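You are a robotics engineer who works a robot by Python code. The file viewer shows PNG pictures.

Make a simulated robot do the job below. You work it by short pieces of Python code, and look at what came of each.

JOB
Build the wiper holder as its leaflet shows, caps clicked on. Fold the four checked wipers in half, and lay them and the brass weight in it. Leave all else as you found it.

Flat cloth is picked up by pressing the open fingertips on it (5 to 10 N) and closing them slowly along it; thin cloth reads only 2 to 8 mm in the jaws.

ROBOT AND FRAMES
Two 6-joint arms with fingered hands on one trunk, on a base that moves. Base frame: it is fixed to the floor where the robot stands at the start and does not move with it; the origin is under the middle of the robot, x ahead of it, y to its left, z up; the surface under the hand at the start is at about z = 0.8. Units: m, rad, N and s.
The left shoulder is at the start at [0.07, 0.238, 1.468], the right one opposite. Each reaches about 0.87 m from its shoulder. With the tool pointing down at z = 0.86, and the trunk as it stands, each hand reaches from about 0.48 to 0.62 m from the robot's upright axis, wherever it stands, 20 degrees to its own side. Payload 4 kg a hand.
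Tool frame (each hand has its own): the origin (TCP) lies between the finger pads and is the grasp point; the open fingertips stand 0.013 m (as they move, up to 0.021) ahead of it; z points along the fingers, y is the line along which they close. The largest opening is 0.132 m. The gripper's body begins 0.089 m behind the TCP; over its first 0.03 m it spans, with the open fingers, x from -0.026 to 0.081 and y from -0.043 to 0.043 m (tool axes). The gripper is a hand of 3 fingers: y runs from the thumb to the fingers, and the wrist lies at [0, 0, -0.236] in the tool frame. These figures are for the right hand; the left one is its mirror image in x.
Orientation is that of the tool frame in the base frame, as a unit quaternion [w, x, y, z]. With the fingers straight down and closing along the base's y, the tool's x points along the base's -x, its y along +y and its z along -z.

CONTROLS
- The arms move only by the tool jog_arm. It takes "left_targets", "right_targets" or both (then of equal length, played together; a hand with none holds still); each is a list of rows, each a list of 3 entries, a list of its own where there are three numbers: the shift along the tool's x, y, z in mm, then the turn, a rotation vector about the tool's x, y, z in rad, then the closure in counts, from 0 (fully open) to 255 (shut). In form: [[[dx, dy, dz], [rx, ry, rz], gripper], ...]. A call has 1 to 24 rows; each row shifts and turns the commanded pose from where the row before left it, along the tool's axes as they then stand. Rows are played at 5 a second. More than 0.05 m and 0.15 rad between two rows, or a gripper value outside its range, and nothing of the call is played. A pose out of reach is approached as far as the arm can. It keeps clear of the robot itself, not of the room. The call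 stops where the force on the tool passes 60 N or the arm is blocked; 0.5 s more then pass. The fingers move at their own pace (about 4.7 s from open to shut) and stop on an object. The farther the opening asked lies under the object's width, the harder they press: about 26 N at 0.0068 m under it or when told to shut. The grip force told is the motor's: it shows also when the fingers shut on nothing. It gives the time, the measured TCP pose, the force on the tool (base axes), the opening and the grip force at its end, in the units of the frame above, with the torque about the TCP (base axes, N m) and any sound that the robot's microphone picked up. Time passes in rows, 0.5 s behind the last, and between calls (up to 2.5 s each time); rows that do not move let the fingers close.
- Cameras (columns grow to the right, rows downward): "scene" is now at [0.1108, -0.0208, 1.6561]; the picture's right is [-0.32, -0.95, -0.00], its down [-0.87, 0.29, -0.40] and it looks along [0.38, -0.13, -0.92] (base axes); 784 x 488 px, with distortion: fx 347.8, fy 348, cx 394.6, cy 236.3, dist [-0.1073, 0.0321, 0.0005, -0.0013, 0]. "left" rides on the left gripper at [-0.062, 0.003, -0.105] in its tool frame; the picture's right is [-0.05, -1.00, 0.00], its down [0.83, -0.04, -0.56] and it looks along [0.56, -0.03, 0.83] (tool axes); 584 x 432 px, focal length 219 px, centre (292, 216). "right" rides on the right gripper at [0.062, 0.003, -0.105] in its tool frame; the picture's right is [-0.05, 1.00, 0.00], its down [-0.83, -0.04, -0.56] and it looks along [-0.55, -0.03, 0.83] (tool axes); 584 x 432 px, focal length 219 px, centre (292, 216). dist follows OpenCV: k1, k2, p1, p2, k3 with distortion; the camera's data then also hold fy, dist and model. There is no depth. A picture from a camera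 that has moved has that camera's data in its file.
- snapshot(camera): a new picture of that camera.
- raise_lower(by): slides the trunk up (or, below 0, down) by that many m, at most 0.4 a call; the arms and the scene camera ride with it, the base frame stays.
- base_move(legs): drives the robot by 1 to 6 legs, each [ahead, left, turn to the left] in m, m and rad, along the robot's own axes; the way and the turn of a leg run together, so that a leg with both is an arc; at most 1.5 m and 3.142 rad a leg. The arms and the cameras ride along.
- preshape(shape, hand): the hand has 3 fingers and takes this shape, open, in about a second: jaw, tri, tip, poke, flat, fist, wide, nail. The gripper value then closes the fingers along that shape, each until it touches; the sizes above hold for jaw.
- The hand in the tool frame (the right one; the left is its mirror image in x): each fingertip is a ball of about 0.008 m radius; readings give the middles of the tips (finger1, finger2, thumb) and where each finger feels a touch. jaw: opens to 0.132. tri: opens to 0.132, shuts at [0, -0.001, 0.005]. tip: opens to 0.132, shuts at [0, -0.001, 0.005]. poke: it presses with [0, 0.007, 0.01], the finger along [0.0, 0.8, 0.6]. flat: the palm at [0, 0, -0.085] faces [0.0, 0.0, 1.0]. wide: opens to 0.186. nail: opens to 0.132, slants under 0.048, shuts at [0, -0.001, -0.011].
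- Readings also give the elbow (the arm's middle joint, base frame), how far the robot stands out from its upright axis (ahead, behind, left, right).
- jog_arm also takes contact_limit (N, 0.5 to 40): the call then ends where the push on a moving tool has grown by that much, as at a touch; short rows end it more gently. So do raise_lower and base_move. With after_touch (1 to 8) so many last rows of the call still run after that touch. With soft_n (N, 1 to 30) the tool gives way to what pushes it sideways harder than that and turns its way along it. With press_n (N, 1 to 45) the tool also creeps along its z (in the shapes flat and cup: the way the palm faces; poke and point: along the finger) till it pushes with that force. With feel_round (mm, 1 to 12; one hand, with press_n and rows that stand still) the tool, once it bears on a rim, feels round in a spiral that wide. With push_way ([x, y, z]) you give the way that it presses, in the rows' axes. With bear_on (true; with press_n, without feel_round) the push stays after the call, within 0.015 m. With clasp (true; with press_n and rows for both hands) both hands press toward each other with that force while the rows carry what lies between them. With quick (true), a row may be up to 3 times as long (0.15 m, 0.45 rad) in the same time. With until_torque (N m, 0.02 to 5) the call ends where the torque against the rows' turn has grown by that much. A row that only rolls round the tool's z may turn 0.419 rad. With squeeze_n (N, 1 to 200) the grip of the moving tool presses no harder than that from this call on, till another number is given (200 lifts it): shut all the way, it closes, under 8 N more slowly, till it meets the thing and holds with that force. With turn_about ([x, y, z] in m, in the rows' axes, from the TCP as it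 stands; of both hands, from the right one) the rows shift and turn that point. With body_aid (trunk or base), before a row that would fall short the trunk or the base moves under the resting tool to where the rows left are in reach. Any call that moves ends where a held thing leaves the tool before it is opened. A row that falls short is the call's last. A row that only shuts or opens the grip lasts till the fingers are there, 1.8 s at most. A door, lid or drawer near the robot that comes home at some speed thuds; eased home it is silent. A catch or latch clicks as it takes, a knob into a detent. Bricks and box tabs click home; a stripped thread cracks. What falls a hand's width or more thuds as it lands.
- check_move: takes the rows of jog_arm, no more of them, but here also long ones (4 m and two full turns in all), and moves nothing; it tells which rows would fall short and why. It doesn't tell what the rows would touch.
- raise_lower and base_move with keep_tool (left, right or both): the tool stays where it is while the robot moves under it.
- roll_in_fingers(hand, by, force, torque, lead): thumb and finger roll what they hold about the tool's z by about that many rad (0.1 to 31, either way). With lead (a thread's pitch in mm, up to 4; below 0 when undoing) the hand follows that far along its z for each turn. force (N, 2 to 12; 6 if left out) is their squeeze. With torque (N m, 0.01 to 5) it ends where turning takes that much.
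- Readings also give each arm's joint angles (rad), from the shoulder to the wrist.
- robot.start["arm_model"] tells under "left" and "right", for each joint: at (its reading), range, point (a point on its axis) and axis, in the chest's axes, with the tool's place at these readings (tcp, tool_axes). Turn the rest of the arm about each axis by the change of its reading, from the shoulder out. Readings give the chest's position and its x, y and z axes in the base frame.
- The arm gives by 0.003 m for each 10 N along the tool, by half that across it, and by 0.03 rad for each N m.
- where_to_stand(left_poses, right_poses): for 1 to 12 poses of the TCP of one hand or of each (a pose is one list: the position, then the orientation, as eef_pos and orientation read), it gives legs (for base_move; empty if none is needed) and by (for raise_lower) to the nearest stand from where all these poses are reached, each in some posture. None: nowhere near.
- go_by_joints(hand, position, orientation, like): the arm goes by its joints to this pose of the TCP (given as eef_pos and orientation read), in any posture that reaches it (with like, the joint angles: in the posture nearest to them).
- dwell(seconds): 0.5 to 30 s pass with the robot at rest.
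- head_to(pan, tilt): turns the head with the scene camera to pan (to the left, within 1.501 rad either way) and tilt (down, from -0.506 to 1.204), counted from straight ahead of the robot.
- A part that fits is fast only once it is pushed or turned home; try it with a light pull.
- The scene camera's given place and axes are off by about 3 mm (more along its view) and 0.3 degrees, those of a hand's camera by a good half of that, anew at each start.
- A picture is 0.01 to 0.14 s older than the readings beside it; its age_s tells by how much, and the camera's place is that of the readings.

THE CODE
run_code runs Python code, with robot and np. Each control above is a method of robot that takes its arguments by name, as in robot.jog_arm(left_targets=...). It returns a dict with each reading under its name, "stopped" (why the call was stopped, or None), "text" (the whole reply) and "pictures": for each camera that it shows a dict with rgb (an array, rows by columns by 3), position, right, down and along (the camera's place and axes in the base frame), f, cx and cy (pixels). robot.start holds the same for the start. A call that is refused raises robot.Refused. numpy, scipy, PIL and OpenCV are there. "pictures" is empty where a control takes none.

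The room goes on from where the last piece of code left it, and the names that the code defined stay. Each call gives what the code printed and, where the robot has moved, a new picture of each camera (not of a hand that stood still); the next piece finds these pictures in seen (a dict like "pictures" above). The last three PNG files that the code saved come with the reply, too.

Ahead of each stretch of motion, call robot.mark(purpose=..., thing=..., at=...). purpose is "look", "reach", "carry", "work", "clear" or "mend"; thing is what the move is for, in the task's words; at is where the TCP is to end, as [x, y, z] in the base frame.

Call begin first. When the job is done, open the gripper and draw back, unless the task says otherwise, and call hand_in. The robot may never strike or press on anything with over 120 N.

Request:
begin()

```text
The code runs in /workdir/runs/start0.
time_s: 0.0
left_eef_pos: [0.6206, 0.0227, 1.0176]
left_orientation: [-0.001, -0.001, 1.0, 0.0]
left_wrist_force: [0.0, 0.0, 0.0]
left_wrist_torque: [0.0, 0.0, 0.0]
left_opening: 0.132
left_grasp_force: 0.1
left_shape: jaw
left_fingertips: [[-0.012, 0.0738, 0.0054], [0.0122, 0.0735, 0.0045], [0.0, -0.0752, 0.0038]]
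left_joint angles: [0.881, -0.367, 0.0, 0.606, -0.229, -1.522, 1.871]
left_elbow: [0.32, 0.123, 1.3]
right_eef_pos: [0.4446, -0.333, 1.0271]
right_orientation: [-0.001, 0.0, 1.0, 0.001]
right_wrist_force: [0.0, 0.0, 0.0]
right_wrist_torque: [0.0, 0.0, 0.0]
right_opening: 0.132
right_grasp_force: 0.1
right_shape: jaw
right_fingertips: [[0.0122, 0.0743, 0.0055], [-0.0122, 0.0734, 0.0057], [-0.0006, -0.0751, 0.004]]
right_joint angles: [0.129, 0.363, 0.0, 1.838, 0.389, -1.948, -1.47]
right_elbow: [0.138, -0.352, 1.175]
trunk travel left (down, up): [-0.913, 0.027]
robot x, y, heading: [-0.0042, 0.0018, 0.002]
stands out: [0.71, 0.24, 0.31, 0.42]
chest position: [0.0041, -0.0015, 1.4674]
chest axes: [[1.0, 0.0, -0.0028], [0.0, 1.0, 0.001], [0.0028, -0.001, 1.0]]
head pan, tilt: [-0.328, 1.154]
at 0 s; pictures: scene, right, left
```

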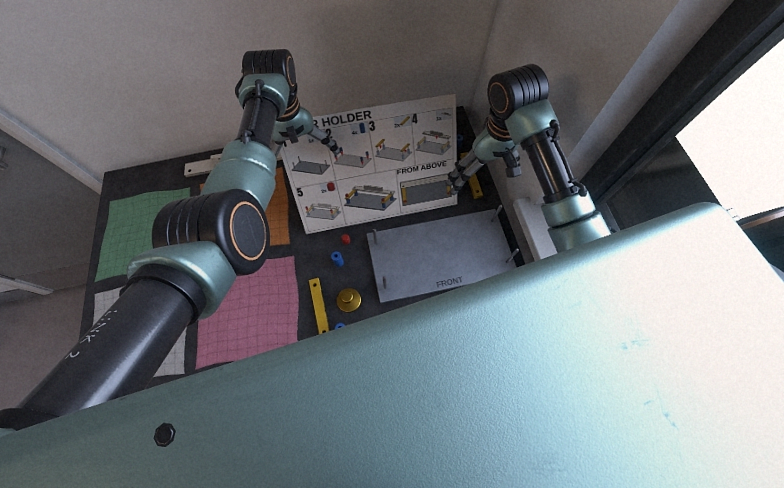

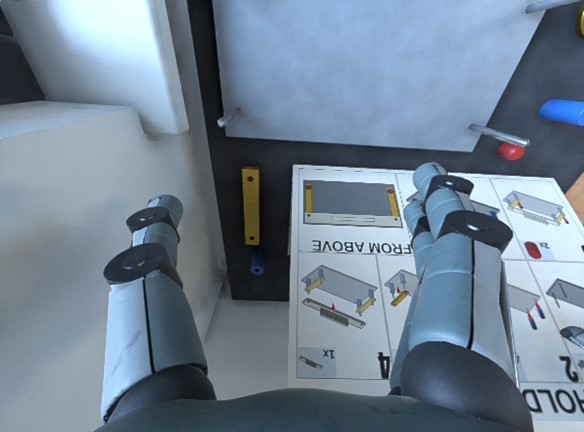

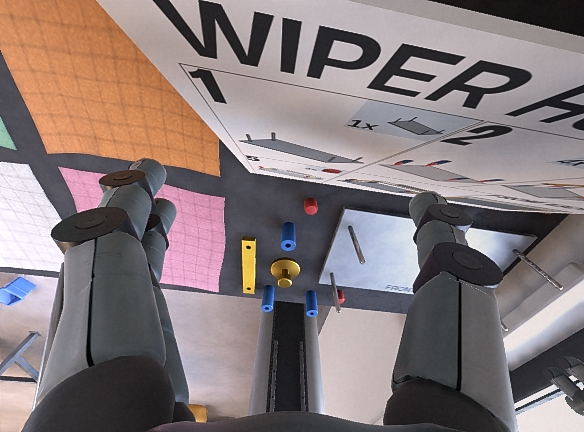

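```python
from PIL import Image
import cv2, os
print(os.getcwd())
S=robot.start
print(S.keys())
for k,v in S['pictures'].items():
    print(k,{a:(b if a!='rgb' else b.shape) for a,b in v.items()})
print(S['arm_model'])
def save(img,name,box=None,s=3):
    im=Image.fromarray(img)
    if box: im=im.crop(box)
    im=im.resize((int(im.width*s),int(im.height*s)),Image.LANCZOS)
    im.save(name)
P=S['pictures']
save(P['scene']['rgb'],'a.png',(270,80,490,250),6)
save(P['scene']['rgb'],'b.png',(70,120,560,400),3)
save(P['right']['rgb'],'c.png',(200,100,584,432),4)
```

```text
/workdir/runs/start0
dict_keys(['stopped', 'text', 'time_s', 'left_eef_pos', 'left_orientation', 'left_wrist_force', 'left_wrist_torque', 'left_opening', 'left_grasp_force', 'left_shape', 'left_fingertips', 'left_joint angles', 'left_elbow', 'right_eef_pos', 'right_orientation', 'right_wrist_force', 'right_wrist_torque', 'right_opening', 'right_grasp_force', 'right_shape', 'right_fingertips', 'right_joint angles', 'right_elbow', 'trunk travel left (down, up)', 'robot x, y, heading', 'stands out', 'chest position', 'chest axes', 'head pan, tilt', 'pictures', 'arm_model'])
scene {'position': array([ 0.1108, -0.0208,  1.6561]), 'right': array([-3.215e-01, -9.469e-01, -1.000e-04]), 'down': array([-0.8668,  0.2943, -0.4025]), 'along': array([ 0.3812, -0.1294, -0.9154]), 'f': 347.8, 'cx': 394.6, 'cy': 236.3, 'fy': 348.0, 'dist': array([-0.1073,  0.0321,  0.0005, -0.0013,  0.    ]), 'model': 'radial', 'age_s': 0.094, 'rgb': (488, 784, 3)}
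right {'position': array([ 0.3839, -0.3292,  1.1319]), 'right': array([0.0544, 0.9986, 0.0027]), 'down': array([ 0.8308, -0.0467,  0.5546]), 'along': array([ 0.554 , -0.0279, -0.8321]), 'f': 219.1, 'cx': 292.0, 'cy': 216.0, 'age_s': 0.118, 'rgb': (432, 584, 3)}
left {'position': array([0.6834, 0.0265, 1.122 ]), 'right': array([ 5.020e-02, -9.987e-01, -4.000e-04]), 'down': array([-0.8298, -0.0419,  0.5565]), 'along': array([-0.5558, -0.0276, -0.8308]), 'f': 219.1, 'cx': 292.0, 'cy': 216.0, 'age_s': 0.089, 'rgb': (432, 584, 3)}
{'left': {'at': [0.88104, -0.366, 0.0, 0.6065, -0.22881, -1.52158, 1.87064], 'range': [[-1.15192, 2.96706], [-0.40143, 2.56563], [0.0, 0.0], [0.03491, 2.51327], [-2.86234, 2.86234], [-2.00713, 2.00713], [-3.00197, 3.00197]], 'point': [[0.0659, 0.1694, 0.0005], [0.0659, 0.2392, 0.0004], [0.1353, 0.2047, -0.0565], [0.3163, 0.1243, -0.1662], [0.4094, 0.0884, -0.1999], [0.6142, 0.0253, -0.2096], [0.6143, 0.0252, -0.2646]], 'axis': [[0.0, -1.0, 0.001], [0.6341, 0.0008, 0.7732], [0.0, 0.0, 0.0], [-0.2768, -0.9335, 0.2279], [-0.9547, 0.2942, 0.0456], [-0.2944, -0.9557, 0.0014], [-0.0031, 0.0024, 1.0]], 'slides': [False, False, False, False, False, False, False], 'tcp': [0.6149, 0.0248, -0.446], 'tool_axes': [[-1.0, -0.0009, -0.0031], [-0.0009, 1.0, -0.0024], [0.0031, -0.0024, -1.0]]}, 'right': {'at': [0.12985, 0.36303, 0.0, 1.83801, 0.38956, -1.94761, -1.46957], 'range': [[-1.15192, 2.96706], [-0.40143, 2.56563], [0.0, 0.0], [0.03491, 2.51327], [-2.86234, 2.86234], [-2.00713, 2.00713], [-3.00197, 3.00197]], 'point': [[0.0659, -0.1664, 0.0008], [0.0659, -0.2362, 0.0009], [0.0778, -0.2704, -0.0882], [0.1352, -0.3503, -0.2921], [0.2398, -0.3511, -0.2802], [0.4379, -0.3309, -0.2004], [0.4381, -0.3309, -0.2554]], 'axis': [[0.0, -1.0, 0.001], [-0.9912, -0.0001,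 -0.1322], [0.0, 0.0, 0.0], [-0.047, -0.9345, 0.353], [0.9234, 0.0941, 0.372], [0.1012, -0.9949, 0.0005], [0.0043, -0.0001, -1.0]], 'slides': [False, False, False, False, False, False, False], 'tcp': [0.4389, -0.3309, -0.4367], 'tool_axes': [[-1.0, -0.0002, -0.0043], [-0.0002, 1.0, -0.0001], [0.0043, -0.0001, -1.0]]}}
at 0 s; pictures: a.png, b.png, c.png
```

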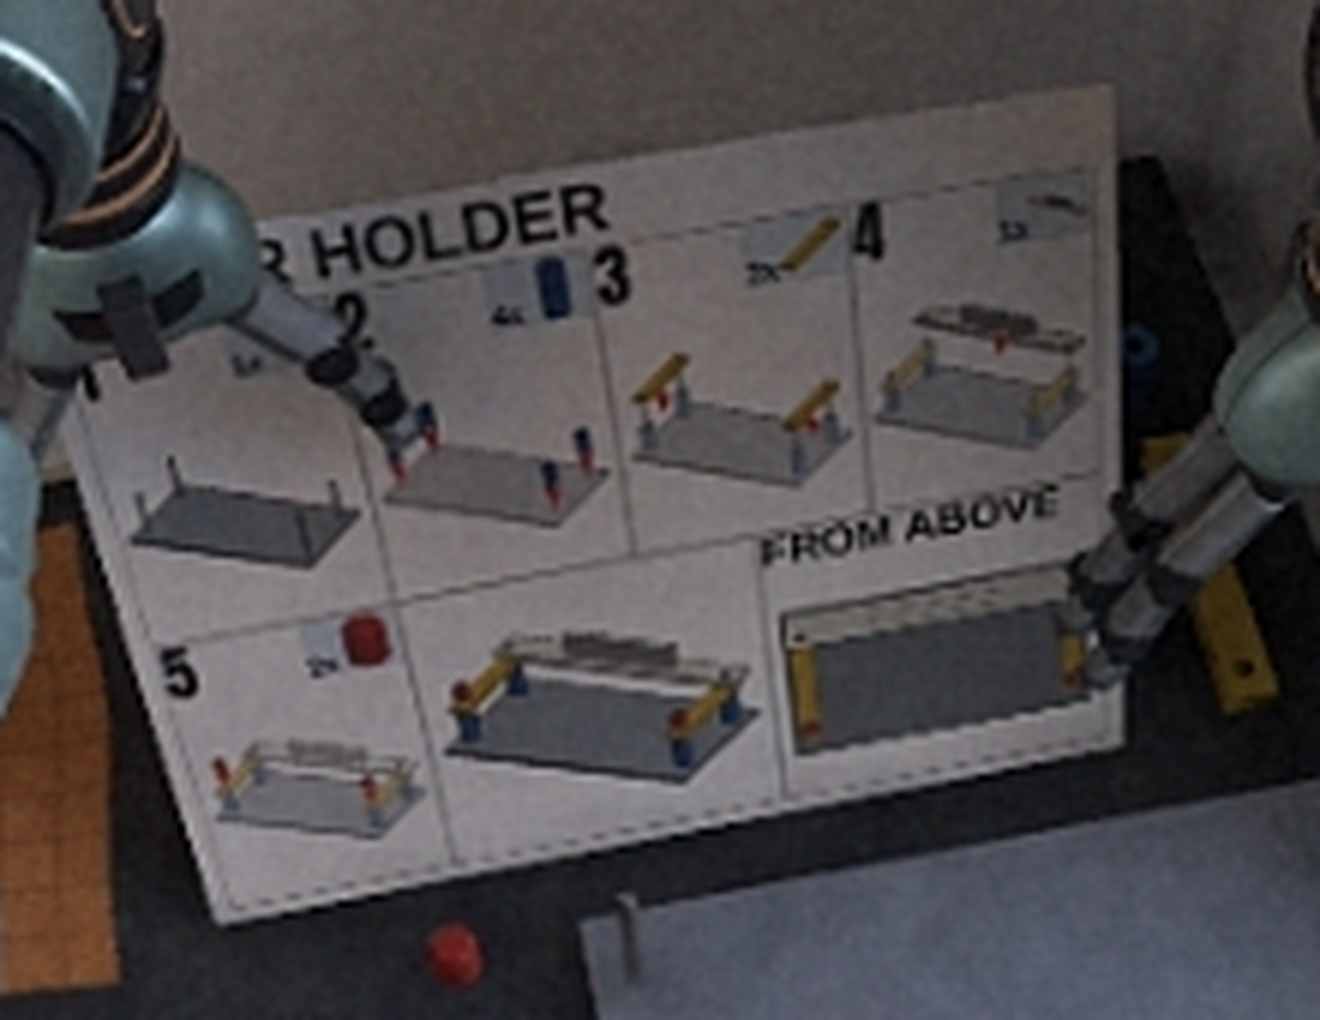

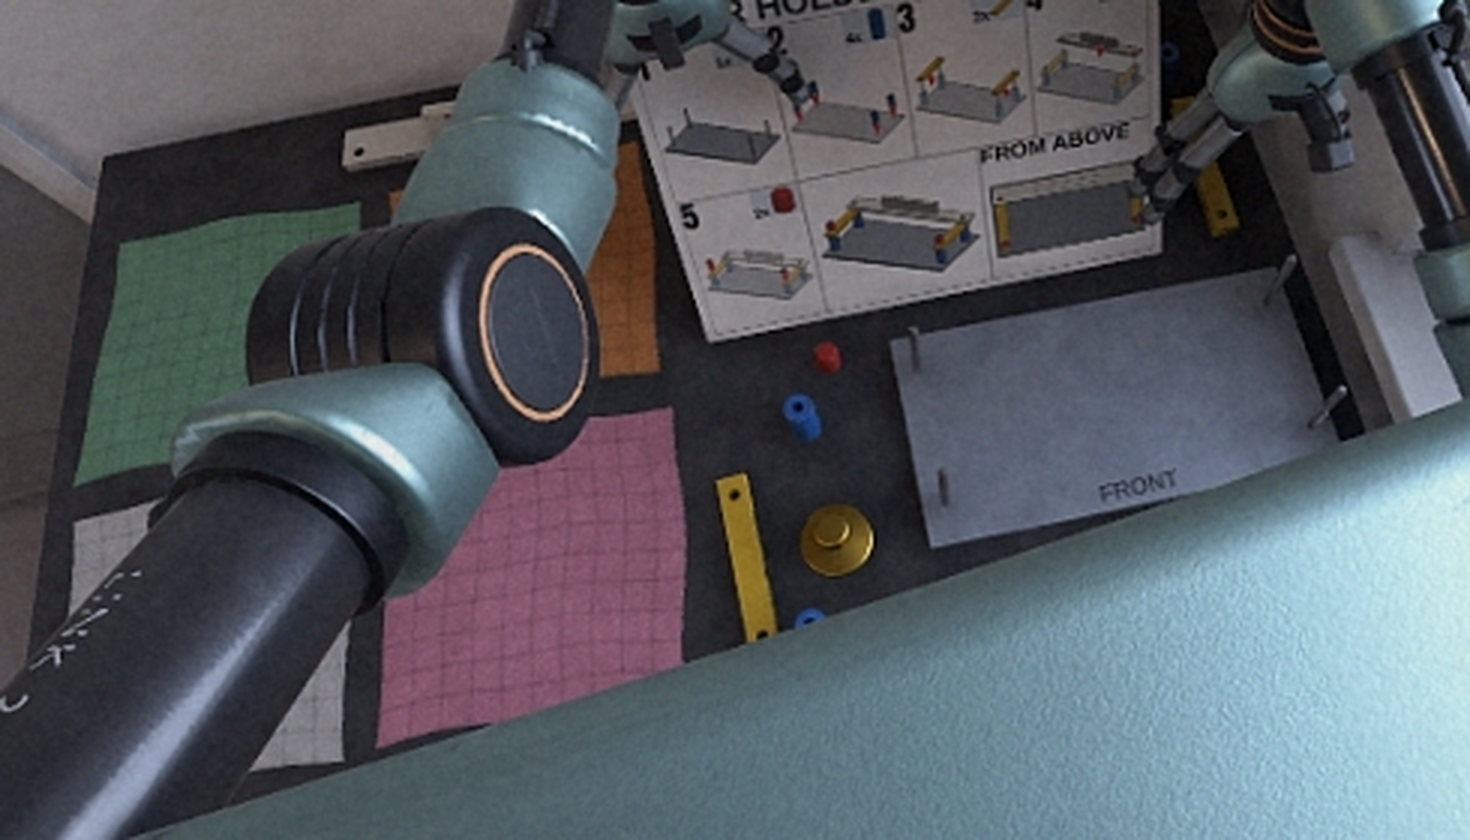

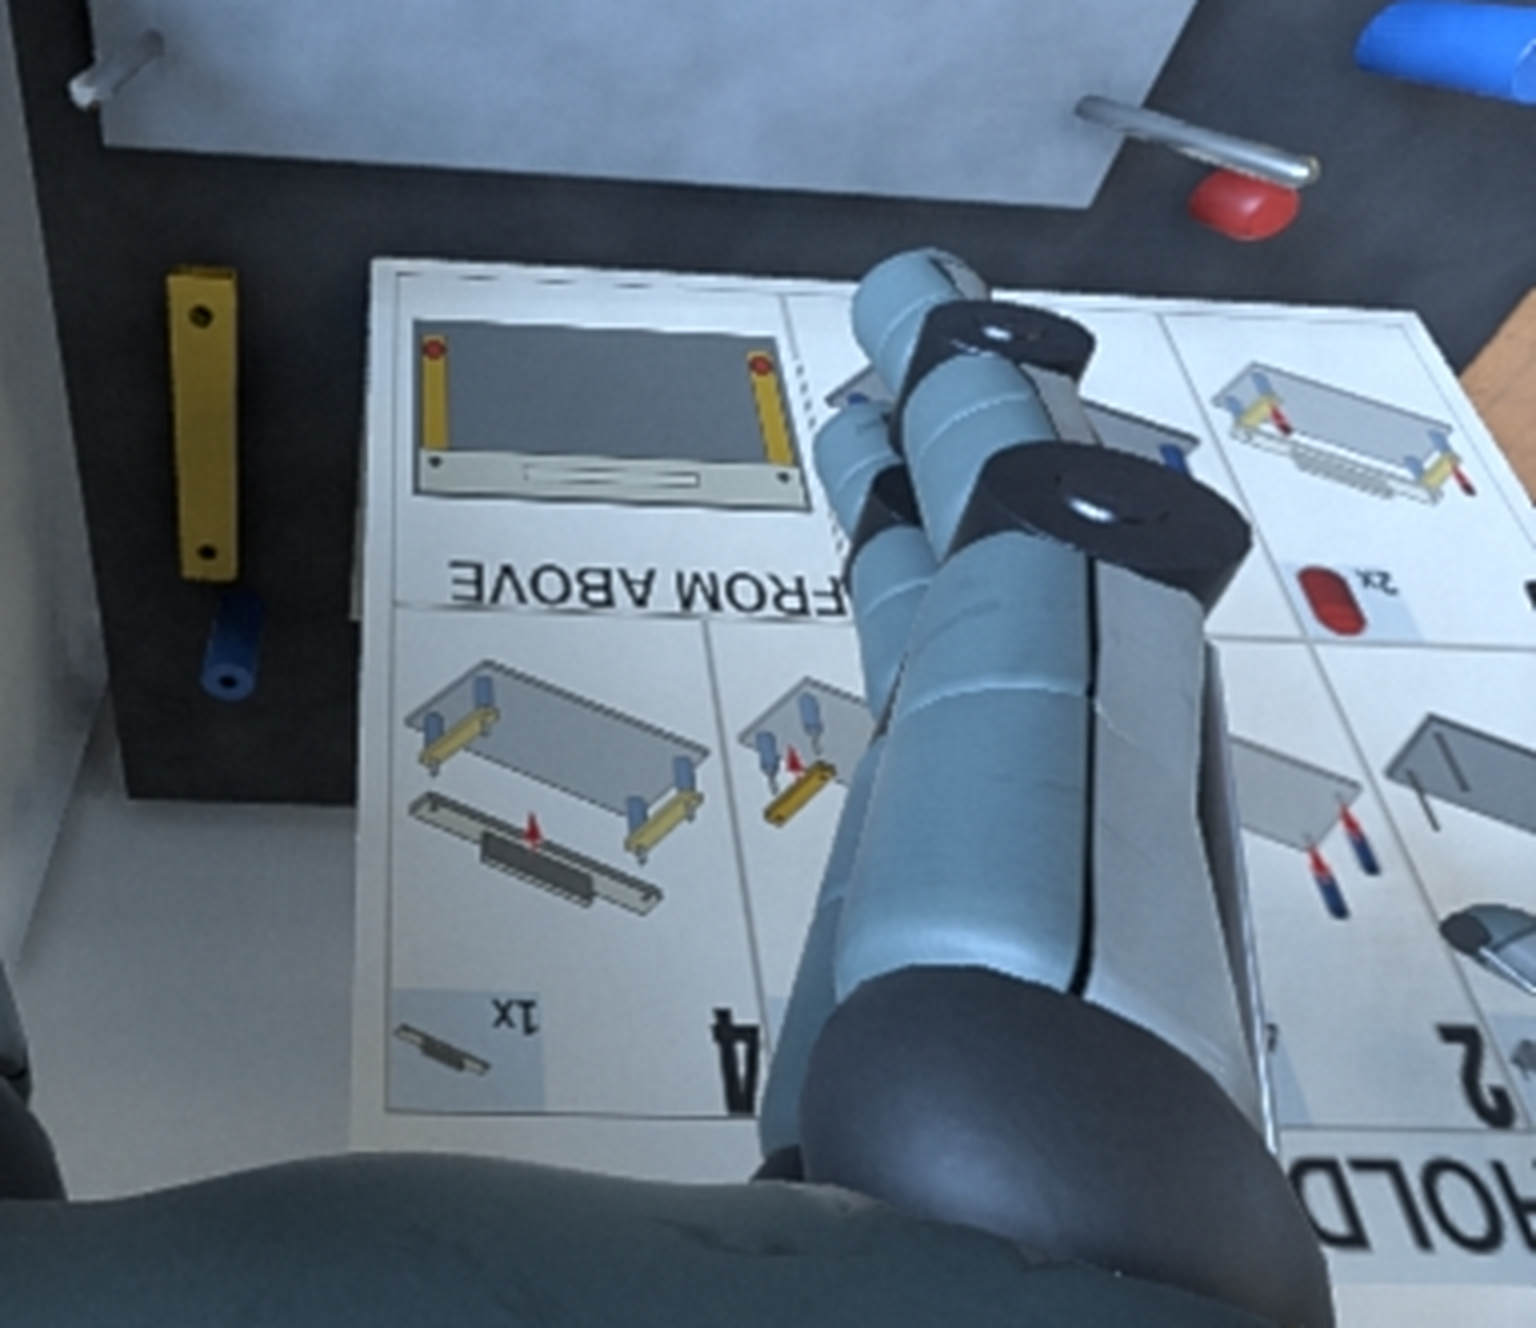

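```python
from scipy.spatial.transform import Rotation as Rot
from scipy.optimize import least_squares
np.set_printoptions(precision=4,suppress=True,linewidth=160)
def Kd(c):
    K=np.array([[c['f'],0,c['cx']],[0,c.get('fy',c['f']),c['cy']],[0,0,1.]])
    d=np.array(c['dist']) if 'dist' in c and c['dist'] is not None else np.zeros(5)
    return K,d
def Rc(c):
    R=np.array([c['right'],c['down'],c['along']],float).T
    u,s,vt=np.linalg.svd(R); return u@vt
def ray(c,uv):
    K,d=Kd(c)
    p=cv2.undistortPointsIter(np.array([[uv]],float),K,d,None,None,(cv2.TERM_CRITERIA_COUNT|cv2.TERM_CRITERIA_EPS,50,1e-9))[0,0]
    r=Rc(c)@np.array([p[0],p[1],1.]); return r/np.linalg.norm(r)
def onz(c,uv,z):
    r=ray(c,uv); o=np.array(c['position']); return o+r*(z-o[2])/r[2]
def proj(c,X):
    K,d=Kd(c); X=np.atleast_2d(X).astype(float)
    Xc=(X-np.array(c['position']))@Rc(c)
    p,_=cv2.projectPoints(Xc,np.zeros(3),np.zeros(3),K,d)
    return p[:,0,:].squeeze()
def tri(obs):
    A=np.zeros((3,3));b=np.zeros(3)
    for c,uv in obs:
        r=ray(c,uv);o=np.array(c['position']);M=np.eye(3)-np.outer(r,r);A+=M;b+=M@o
    X=np.linalg.solve(A,b)
    return X,[np.round(proj(c,X)-np.array(uv),1) for c,uv in obs]
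def crop(c,name,box,s=4,grid=10,marks=None,gain=1.0):
    img=c['rgb'] if isinstance(c,dict) else c
    if gain!=1: img=np.clip(255*(img/255.)**(1/gain),0,255).astype(np.uint8)
    x0,y0,x1,y1=box
    im=np.array(Image.fromarray(img).crop(box).resize((int((x1-x0)*s),int((y1-y0)*s)),Image.BICUBIC)).copy()
    if grid:
        for x in range((x0//grid+1)*grid,x1,grid):
            X=int((x-x0+.5)*s); cv2.line(im,(X,0),(X,8),(255,255,0),1)
            if x%(2*grid)==0: cv2.putText(im,str(x),(X-12,22),0,.42,(255,255,0),1)
        for y in range((y0//grid+1)*grid,y1,grid):
            Y=int((y-y0+.5)*s); cv2.line(im,(0,Y),(8,Y),(255,255,0),1)
            if y%(2*grid)==0: cv2.putText(im,str(y),(10,Y+4),0,.42,(255,255,0),1)
    if marks is not None:
        for m in np.atleast_2d(marks):
            cv2.drawMarker(im,(int((m[0]-x0+.5)*s),int((m[1]-y0+.5)*s)),(0,255,0),cv2.MARKER_CROSS,9,1)
    Image.fromarray(im).save(name)
def ortho(c,name,xr,yr,z,res=0.001,gain=1.0,marks=None):
    xs=np.arange(xr[1],xr[0],-res); ys=np.arange(yr[1],yr[0],-res)
    Y,X=np.meshgrid(ys,xs)
    Pn=np.stack([X.ravel(),Y.ravel(),np.full(X.size,z)],1)
    K,d=Kd(c); Xc=(Pn-np.array(c['position']))@Rc(c)
    a=Xc[:,0]/Xc[:,2];b=Xc[:,1]/Xc[:,2];r2=a*a+b*b
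    k=1+d[0]*r2+d[1]*r2**2
    u=K[0,0]*(a*k+2*d[2]*a*b+d[3]*(r2+2*a*a))+K[0,2]; v=K[1,1]*(b*k+d[2]*(r2+2*b*b)+2*d[3]*a*b)+K[1,2]
    u[Xc[:,2]<0.01]=-100
    im=cv2.remap(c['rgb'],u.reshape(X.shape).astype(np.float32),v.reshape(X.shape).astype(np.float32),cv2.INTER_CUBIC)
    if gain!=1: im=np.clip(255*(im/255.)**(1/gain),0,255).astype(np.uint8)
    st=0.05 if res>=0.0005 else 0.01
    for x in np.arange(np.ceil(xr[0]/st)*st,xr[1],st):
        r=int(round((xr[1]-x)/res)); cv2.line(im,(0,r),(10,r),(255,255,0),1); cv2.putText(im,'%.2f'%x,(12,r+4),0,.4,(255,255,0),1)
        for y in np.arange(np.ceil(yr[0]/st)*st,yr[1],st):
            cv2.circle(im,(int(round((yr[1]-y)/res)),r),1,(255,255,0),-1)
    for y in np.arange(np.ceil(yr[0]/st)*st,yr[1],st):
        q=int(round((yr[1]-y)/res)); cv2.line(im,(q,0),(q,10),(255,255,0),1); cv2.putText(im,'%.2f'%y,(q-15,24),0,.4,(255,255,0),1)
    if marks is not None:
        for m in np.atleast_2d(marks):
            cv2.drawMarker(im,(int(round((yr[1]-m[1])/res)),int(round((xr[1]-m[0])/res))),(0,255,0),cv2.MARKER_CROSS,9,1)
    if name: Image.fromarray(im).save(name)
    return im
P0=P
crop(P['left'],'a.png',(200,170,584,350),4)
ortho(P['scene'],'b.png',(0.15,0.95),(-0.55,0.85),0.8,0.001,1.4)
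ortho(P['left'],'c.png',(0.15,0.95),(-0.55,0.85),0.8,0.001,1.2)
```

```text
at 0 s; pictures: a.png, b.png, c.png
```

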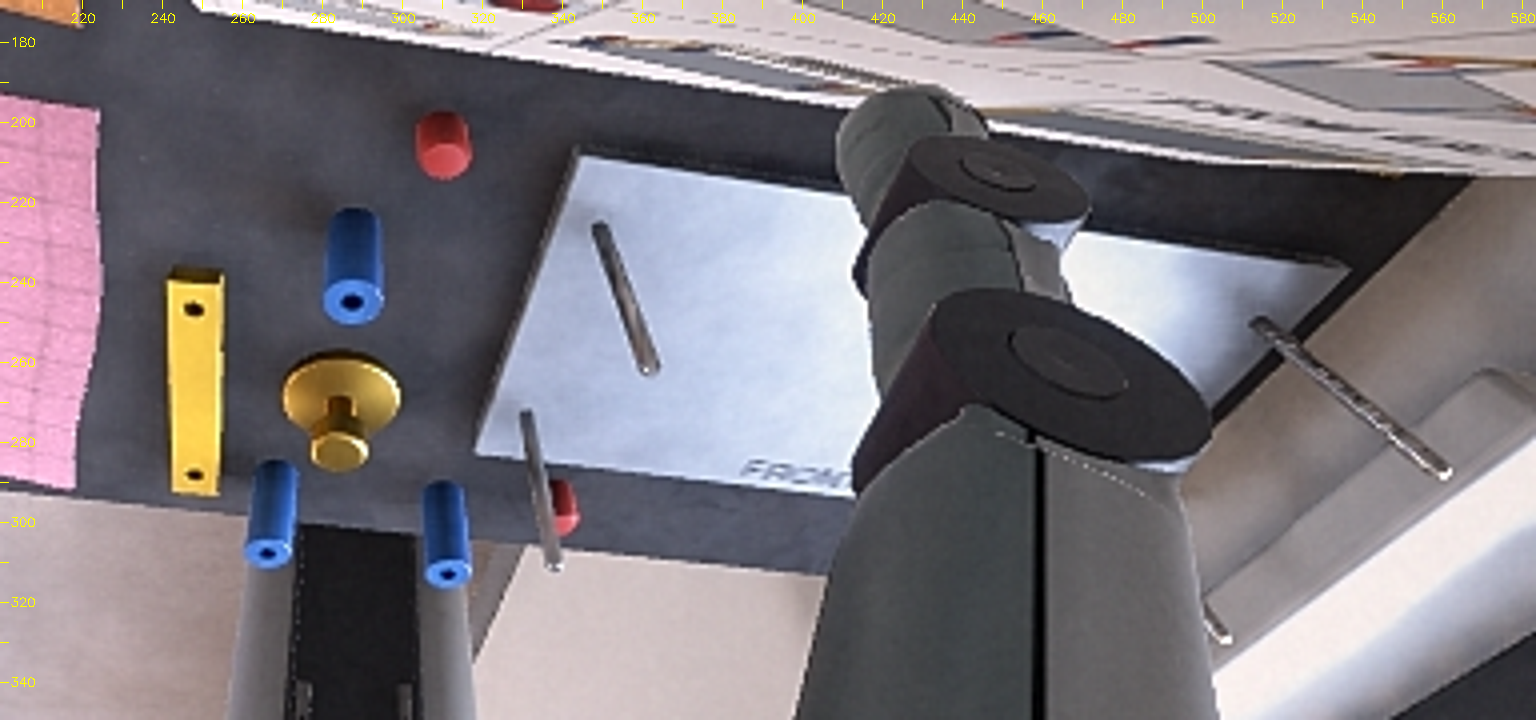

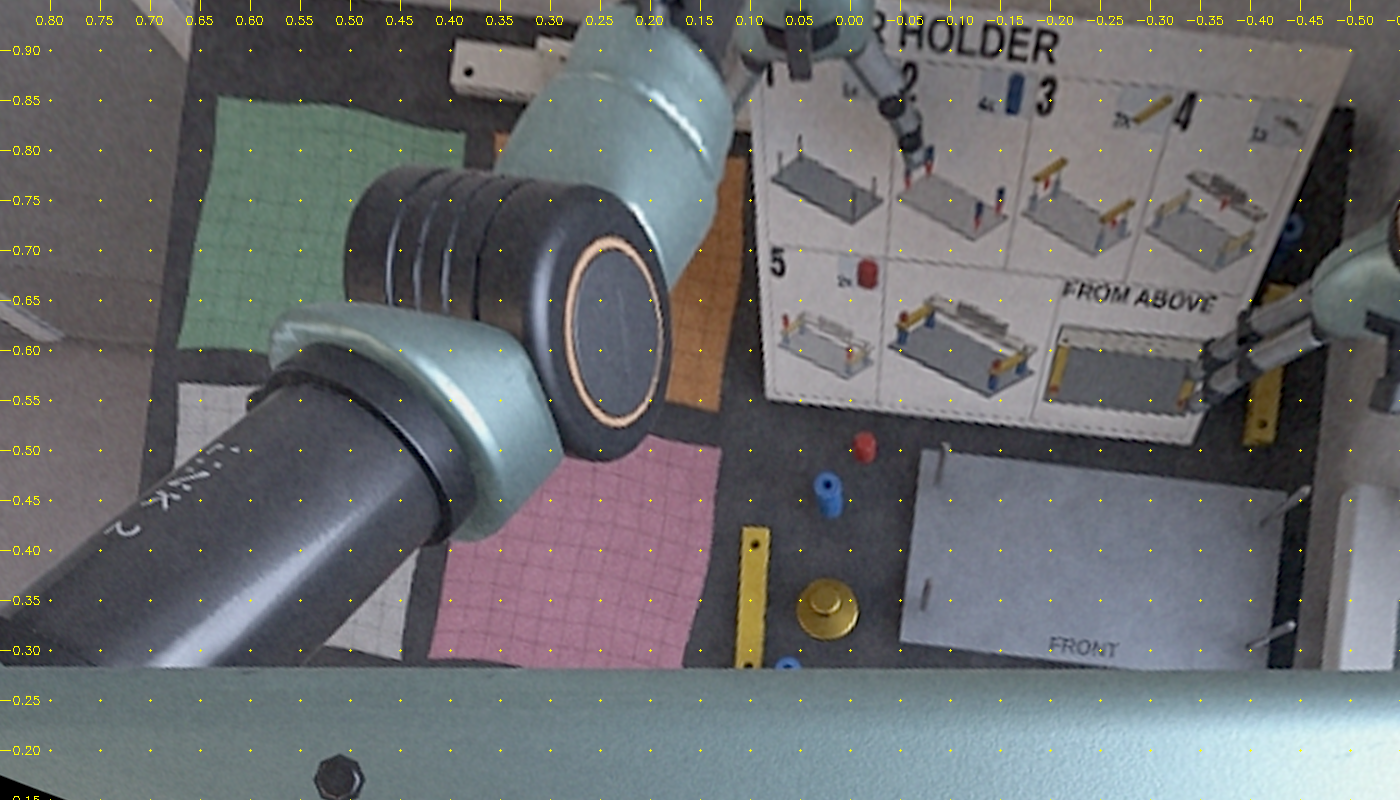

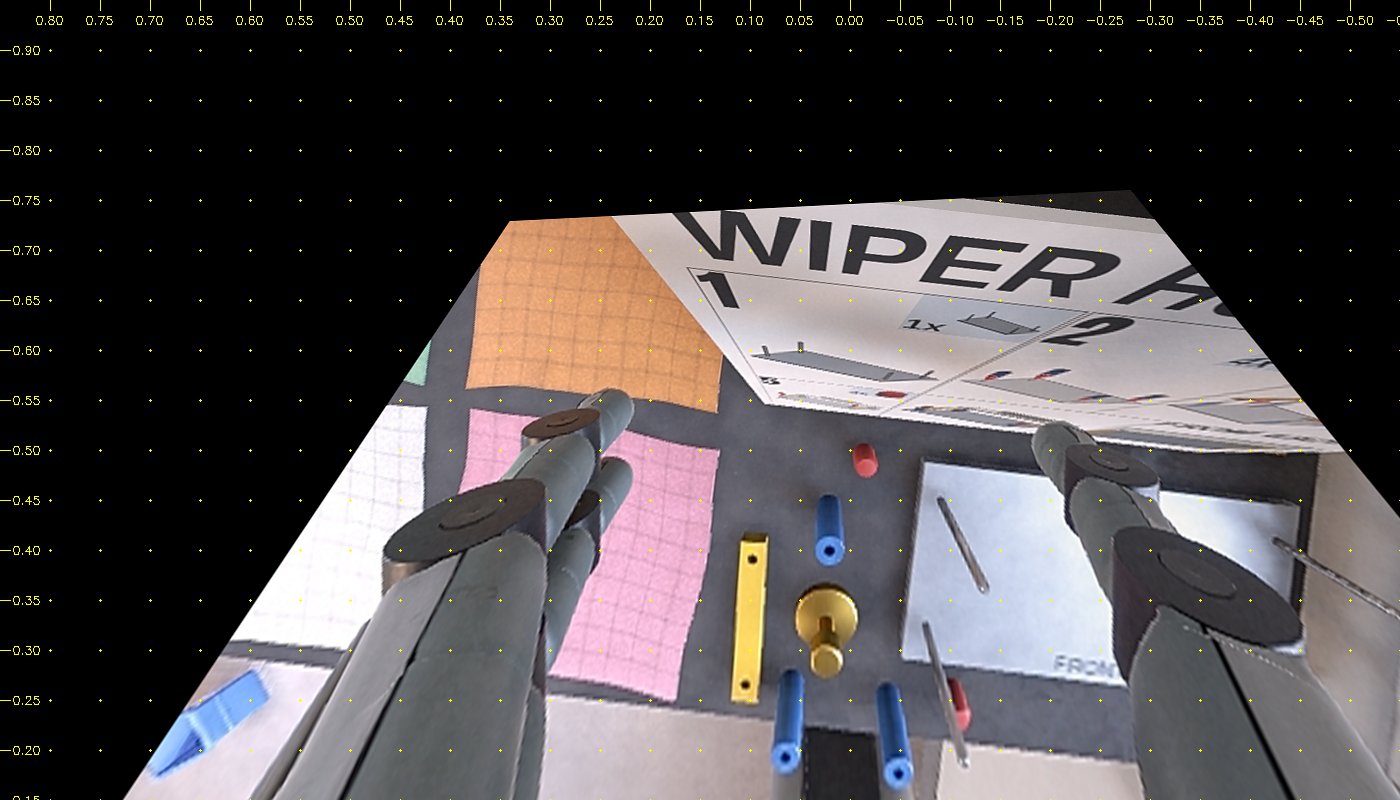

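```python
crop(P['scene'],'a.png',(290,190,540,345),6,gain=1.3)
crop(P['right'],'b.png',(180,0,584,310),4,gain=1.3)
crop(P['left'],'c.png',(0,0,584,432),2.5,grid=20,gain=1.1)
```

```text
at 0 s; pictures: a.png, b.png, c.png
```

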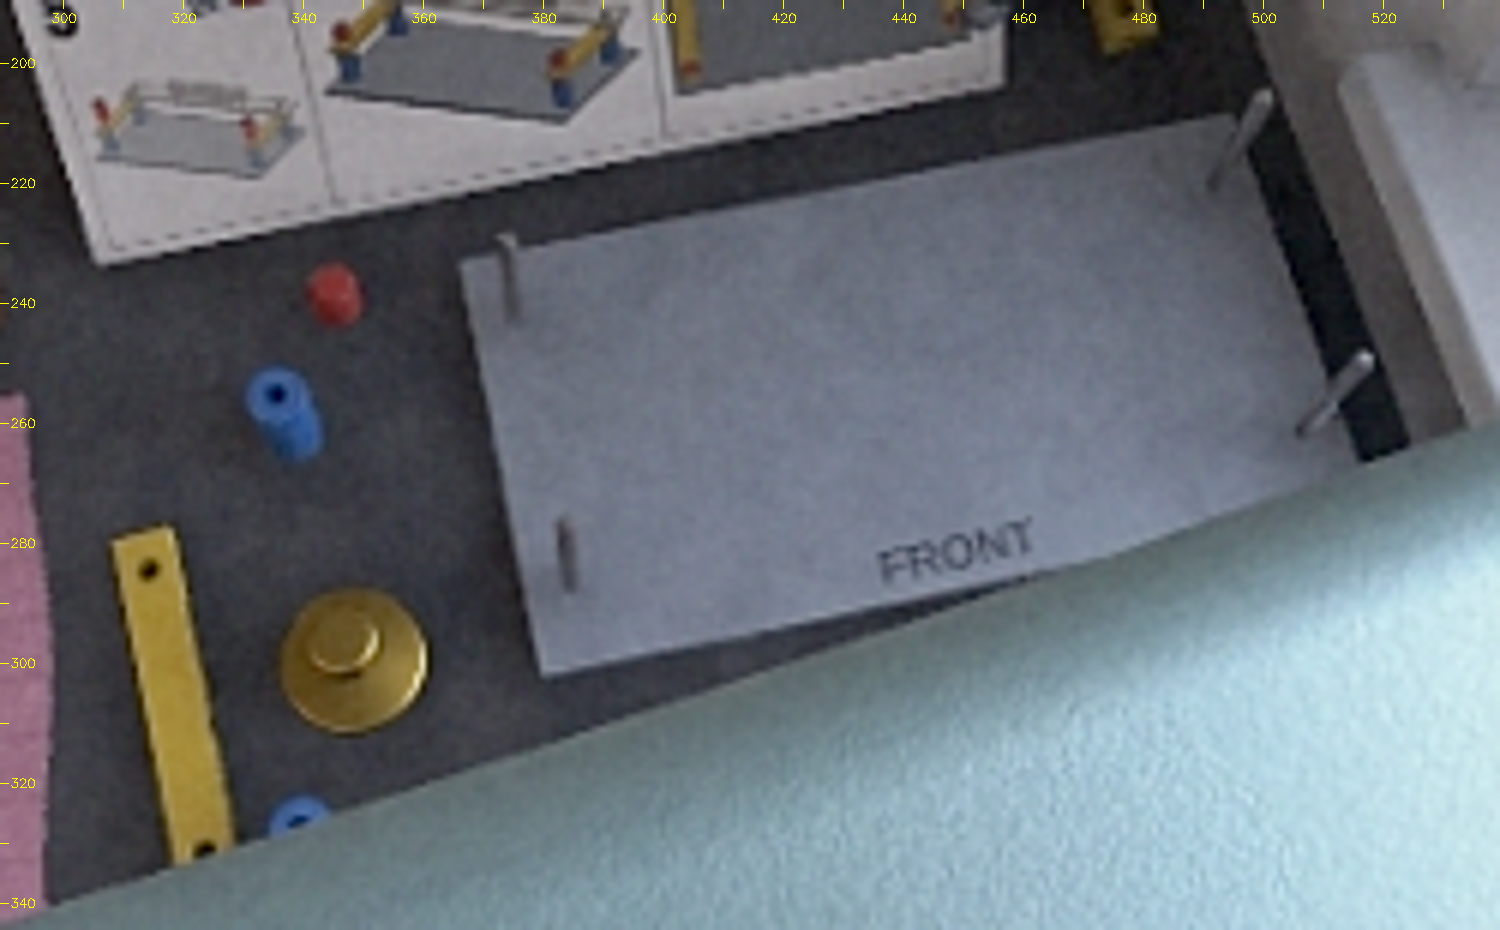

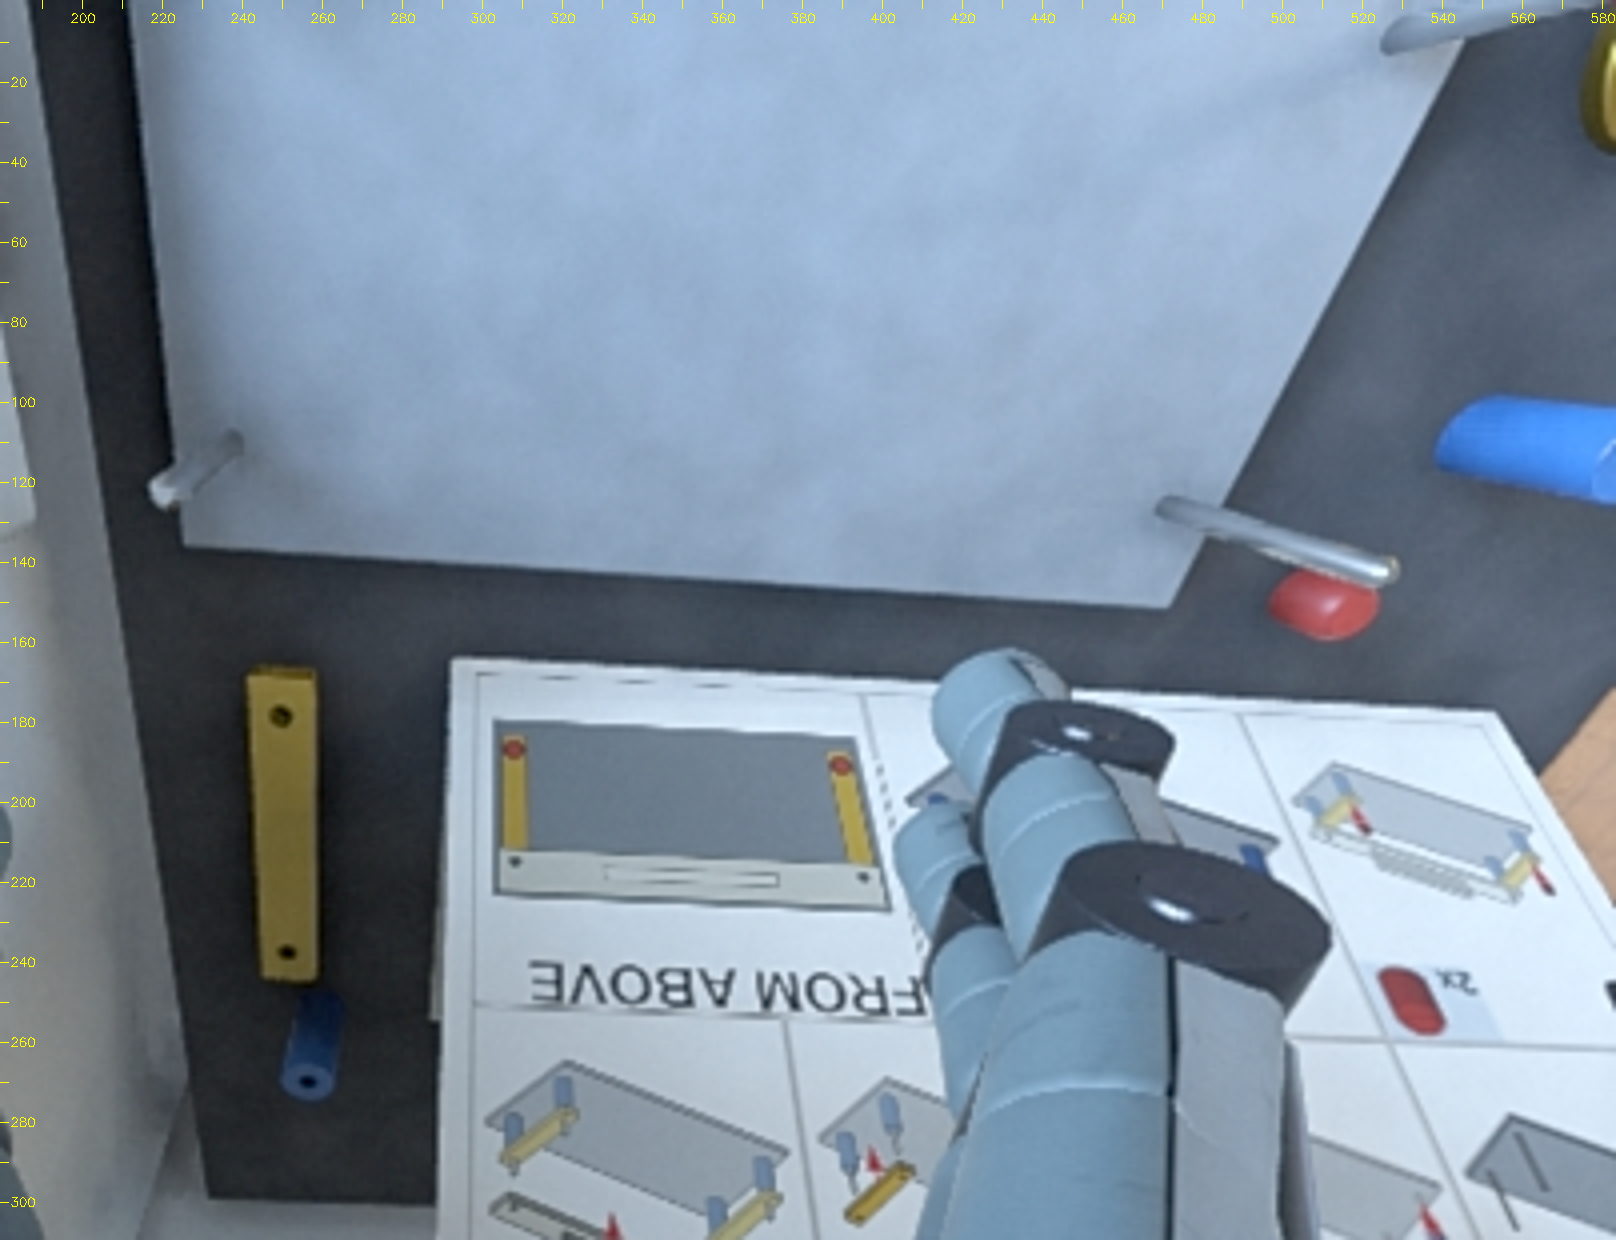

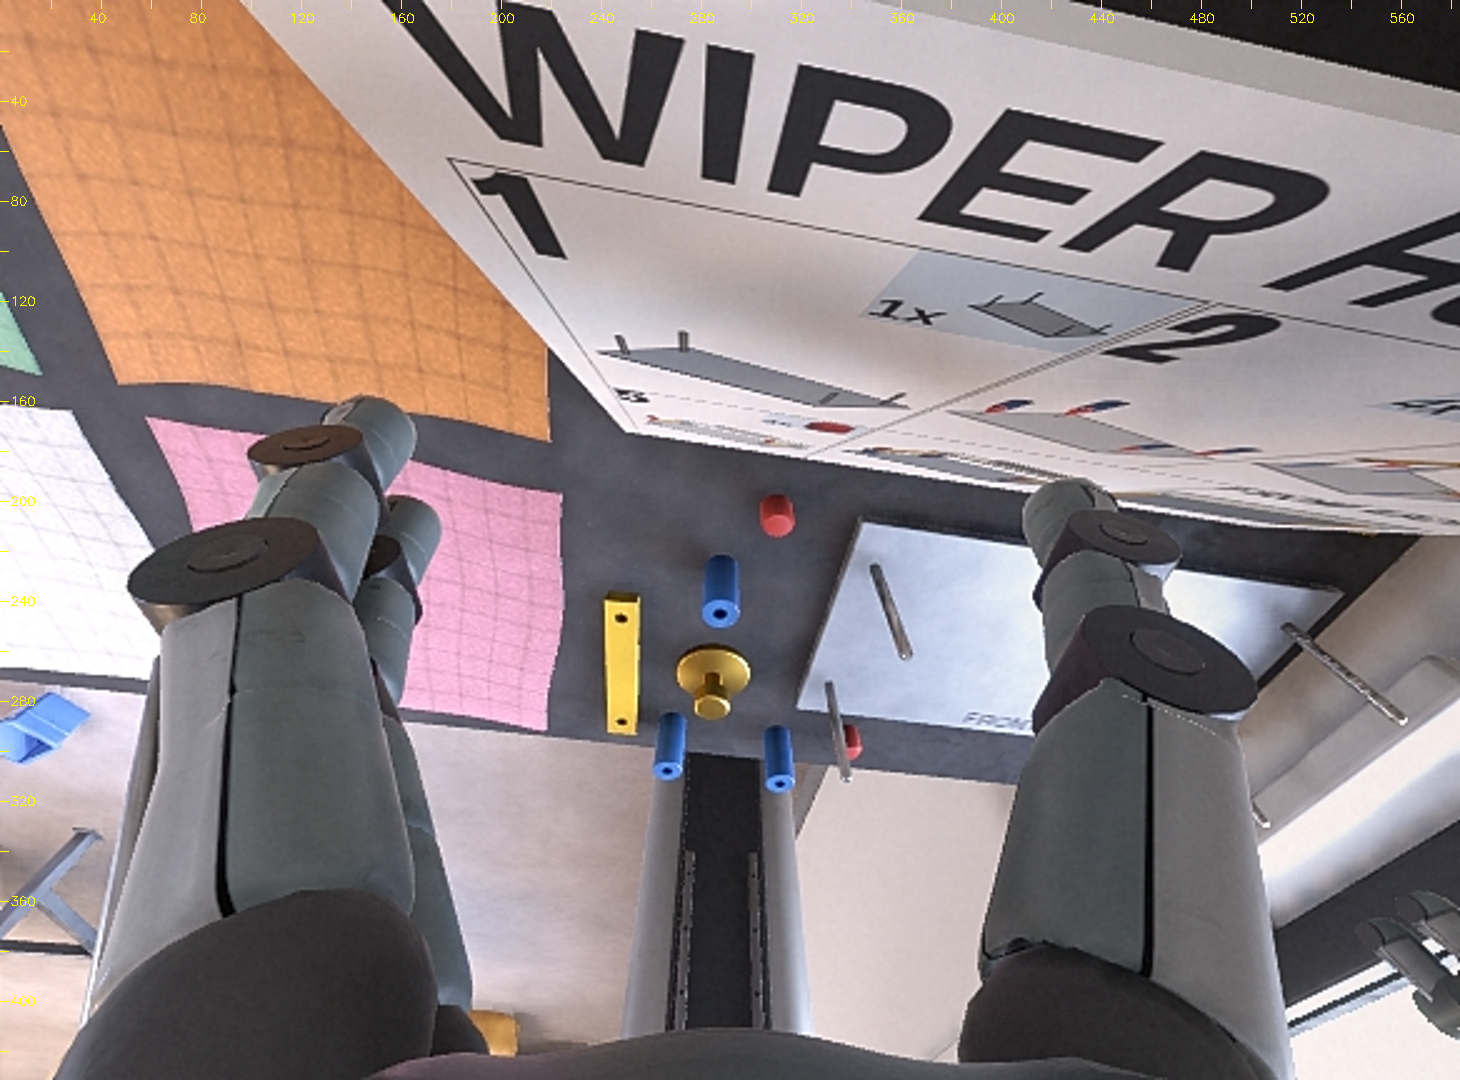

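```python
def px(X,Y,x0,y0,s): return (x0+X/s-.5,y0+Y/s-.5)
sc=lambda X,Y:(P0['scene'],px(X,Y,290,190,6))
rt=lambda X,Y:(P0['right'],px(X,Y,180,0,4))
lf=lambda X,Y:(P0['left'],px(X,Y,200,170,4))
lf2=lambda X,Y:(P0['left'],px(X,Y,0,0,2.5))
sc2=lambda X,Y:(P0['scene'],px(X,Y,270,80,6))
rt2=lambda X,Y:(P0['right'],px(X,Y,200,100,4))
pts={
'BL tip':[sc(507,240),rt(1387,570),lf(650,367)],
'BL base':[sc(513,315),rt(1168,507),lf(600,230)],
'BR tip':[sc(1263,98),rt(163,492),lf(1444,472)],
'BR base':[sc(1214,186),rt(234,440),lf(1260,323)],
'FL tip':[sc(565,522),lf(555,565)],
'FL base':[sc(569,585),rt(1395,42),lf(526,414)],
'FR tip':[sc(1365,359),lf(1226,638)],
'plate BL':[sc(460,261),rt(1169,607),lf(581,155)],
'plate BR':[sc(1233,114),rt(183,545),lf(1340,270)],
'plate FL':[sc(542,676),lf(476,453)],
'sleeve1 top':[sc(277,394),lf(352,301)],
'sleeve2 top':[sc(298,824),lf(267,552)],
'bar1 hole far':[sc(149,569),lf(193,309)],
'bar1 hole near':[sc(206,850),lf(194,474)],
'weight top':[sc(343,641),lf(339,452)],
'cap1 top':[sc(333,288),lf(444,160)],
'leaf BL':[sc(100,266),rt(1495,712),lf2(625,432)],
'leaf BR':[sc(1003,88),rt(452,659)],
'leaf TR':[sc2(1113,86),rt2(345,1250)],
'bar2 hole near':[sc2(1244,667),rt(281,716)],
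'sleeve4 top':[sc2(1137,345),rt(308,1081)],
'pink corner':[sc(24,395),lf(100,110)],
'table far right':[sc2(1155,155),rt(207,1198)],
}
for k,v in pts.items():
    X,e=tri(v); print(k,X,e)
```

```text
BL tip [ 0.46   -0.086   0.8972] [array([-0.4,  0. ]), array([-0.2, -0.4]), array([0.6, 0.1])]
BL base [ 0.4612 -0.0856  0.8153] [array([0.1, 0.3]), array([ 0.9, -0. ]), array([ 0.5, -0.4])]
BR tip [ 0.422  -0.4035  0.8999] [array([-0.6, -0.7]), array([-2. , -1.3]), array([-1.4, -0.1])]
BR base [ 0.422  -0.4035  0.8159] [array([-0.8, -0.4]), array([-1.9, -0.8]), array([-0.8,  0.1])]
FL tip [ 0.34   -0.0717  0.8978] [array([-0.3,  0.2]), array([0.4, 0. ])]
FL base [ 0.3414 -0.071   0.8129] [array([-0.4, -0.7]), array([ 1.5, -3.4]), array([ 0.2, -0.5])]
FR tip [ 0.3009 -0.3923  0.8992] [array([ 0.1, -0.1]), array([-0.3, -0. ])]
plate BL [ 0.4963 -0.0709  0.8126] [array([-0.3, -0.2]), array([-0. , -0.7]), array([ 0.3, -0. ])]
plate BR [ 0.4533 -0.4279  0.8127] [array([-1.2, -0. ]), array([-1.6, -1.7]), array([ 1.4, -0.1])]
plate FL [ 0.3068 -0.0491  0.8117] [array([ 0., -0.]), array([-0.,  0.])]
sleeve1 top [0.4449 0.021  0.8504] [array([-0.4,  0.1]), array([ 0.6, -0. ])]
sleeve2 top [0.2726 0.0586 0.8513] [array([-0.2,  0.1]), array([ 0.3, -0. ])]
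bar1 hole far [0.4024 0.0946 0.812 ] [array([-0.5,  0.1]), array([ 0.6, -0. ])]
bar1 hole near [0.2823 0.1012 0.8119] [array([-0.6,  0.1]), array([ 0.7, -0. ])]
weight top [0.3389 0.0236 0.8402] [array([-0.3,  0.1]), array([ 0.4, -0. ])]
cap1 top [ 0.4967 -0.0136  0.8216] [array([-0.3,  0.1]), array([ 0.6, -0. ])]
leaf BL [0.5495 0.0836 0.8055] [array([-0.5, -0.2]), array([ 0.5, -0.6]), array([ 1. , -0.3])]
leaf BR [ 0.5009 -0.3344  0.8123] [array([-0.3, -0.5]), array([-0.3, -1.1])]
leaf TR [ 0.6545 -0.3519  1.0632] [array([-0.9,  0.7]), array([-2.3,  2.1])]
bar2 hole near [ 0.5135 -0.3985  0.8299] [array([-0.2, -0.3]), array([-0.2, -0.6])]
sleeve4 top [ 0.6784 -0.4095  0.8601] [array([-0.4,  0.6]), array([-0.8,  0.9])]
pink corner [0.501  0.1296 0.8009] [array([-0.2,  0. ]), array([0.3, 0. ])]
table far right [ 0.8447 -0.5045  0.7967] [array([-0.4,  0.3]), array([-0.6,  0.3])]
at 0 s; pictures: none, as the robot has not moved
```

```python
AM=S['arm_model']
def fk(hand,q,all=False):
    m=AM[hand]; R=np.eye(3); t=np.zeros(3); pts=[]
    for i in range(7):
        ax=np.array(m['axis'][i]); p=np.array(m['point'][i])
        pts.append(R@p+t)
        if np.linalg.norm(ax)<.5: continue
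        Ri=Rot.from_rotvec(ax/np.linalg.norm(ax)*(q[i]-m['at'][i])).as_matrix()
        t=R@(p-Ri@p)+t; R=R@Ri
    X=R@np.array(m['tcp'])+t; Rt=R@np.array(m['tool_axes']).T
    return (X,Rt,pts) if all else (X,Rt)
def Rz(a): return Rot.from_euler('z',a).as_matrix()
def Rdown(yaw=0,tilt=None):
    R=Rz(yaw)@np.diag([-1.,1,-1])
    if tilt is not None: R=Rot.from_rotvec(tilt).as_matrix()@R
    return R
def q2R(q): return Rot.from_quat([q[1],q[2],q[3],q[0]]).as_matrix()
def R2q(R):
    q=Rot.from_matrix(R).as_quat(); return [float(q[3]),float(q[0]),float(q[1]),float(q[2])]
idx=[0,1,3,4,5,6]
def ik(hand,X,R,stand,q0=None):
    # stand=(x,y,heading,chest z)
    Rb=Rz(stand[2]); o=np.array([stand[0],stand[1],stand[3]])+Rb@np.array([0.008,-0.002,0])
    Xl=Rb.T@(np.array(X)-o); Rl=Rb.T@R
    rg=np.array(AM[hand]['range'])[idx]
    q0=np.array(q0 if q0 is not None else AM[hand]['at'],float)
    def f(v):
        q=np.zeros(7);q[idx]=v;x,r=fk(hand,q)
        return np.r_[x-Xl,0.3*Rot.from_matrix(r@Rl.T).as_rotvec()]
    s=least_squares(f,np.clip(q0[idx],rg[:,0]+1e-3,rg[:,1]-1e-3),bounds=(rg[:,0],rg[:,1]),max_nfev=60)
    q=np.zeros(7);q[idx]=s.x
    el=Rb@fk(hand,q,True)[2][3]+o
    return q,np.linalg.norm(s.fun),el
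for h in ['left','right']:
    print(fk(h,S[h+'_joint angles']))
    print([np.round(np.linalg.norm(np.array(AM[h]['point'][a])-np.array(AM[h]['point'][b])),3) for a,b in [(1,3),(3,5)]])
print('blue floor',onz(P0['left'],(20,288),0.0),onz(P0['left'],(20,288),0.05),onz(P0['left'],(20,288),0.4))
print('yellow',onz(P0['left'],(198,412),0.0),'chair',onz(P0['left'],(35,333),0.0),onz(P0['left'],(15,358),0.0))
def pose(p,R): return [float(a) for a in p]+R2q(R)
for nm,p in dict(s1=(.445,.021,.84),s2=(.273,.059,.84),s3=(.26,-.04,.84),s4=(.68,-.41,.84),FL=(.34,-.07,.85),FR=(.30,-.39,.85),BR=(.42,-.40,.85),BL=(.46,-.086,.85),bar1=(.34,.098,.81)).items():
    r=robot.where_to_stand(right_poses=[pose(p,Rdown())]); print(nm,r['text'][:300])
r=robot.where_to_stand(left_poses=[pose((.85,.22,.83),Rdown(np.pi/2))]); print(r)
```

```text
(array([ 0.6145,  0.0242, -0.446 ]), array([[-1.    , -0.0004,  0.0022],
       [-0.0004,  1.    , -0.0026],
       [-0.0022, -0.0026, -1.    ]]))
[np.float64(0.322), np.float64(0.317)]
(array([ 0.4384, -0.331 , -0.437 ]), array([[-1.    , -0.0004,  0.0031],
       [-0.0004,  1.    , -0.0006],
       [-0.0031, -0.0006, -1.    ]]))
[np.float64(0.322), np.float64(0.317)]
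blue floor [-0.8602  2.1033  0.    ] [-0.7915  2.0108  0.05  ] [-0.3099  1.3629  0.4   ]
yellow [-3.7651  1.2515  0.    ] chair [-1.5425  2.3864  0.    ] [-2.0807  2.912   0.    ]
s1 legs: [[0.0, 0.0, 0.524]]
by: 0.0
s2 legs: [[0.0, 0.3, 0.0]]
by: 0.0
s3 legs: [[-0.075, 0.15, 0.0]]
by: 0.0
s4 legs: [[0.15, -0.075, 0.0]]
by: -0.2
FL legs: [[0.0, 0.15, 0.0]]
by: 0.0
FR legs: []
by: 0.0
BR legs: []
by: -0.1
BL legs: [[0.0, 0.0, 0.262]]
by: -0.1
bar1 legs: [[0.0, 0.3, 0.0]]
by: 0.0
{'stopped': None, 'text': 'legs: [[0.225, -0.075, 0.0], [0.0, 0.0, -0.262]]\nby: -0.3', 'legs': [[0.225, -0.075, 0.0], [0.0, 0.0, -0.262]], 'by': -0.3, 'pictures': {}}
at 0 s; pictures: scene
```

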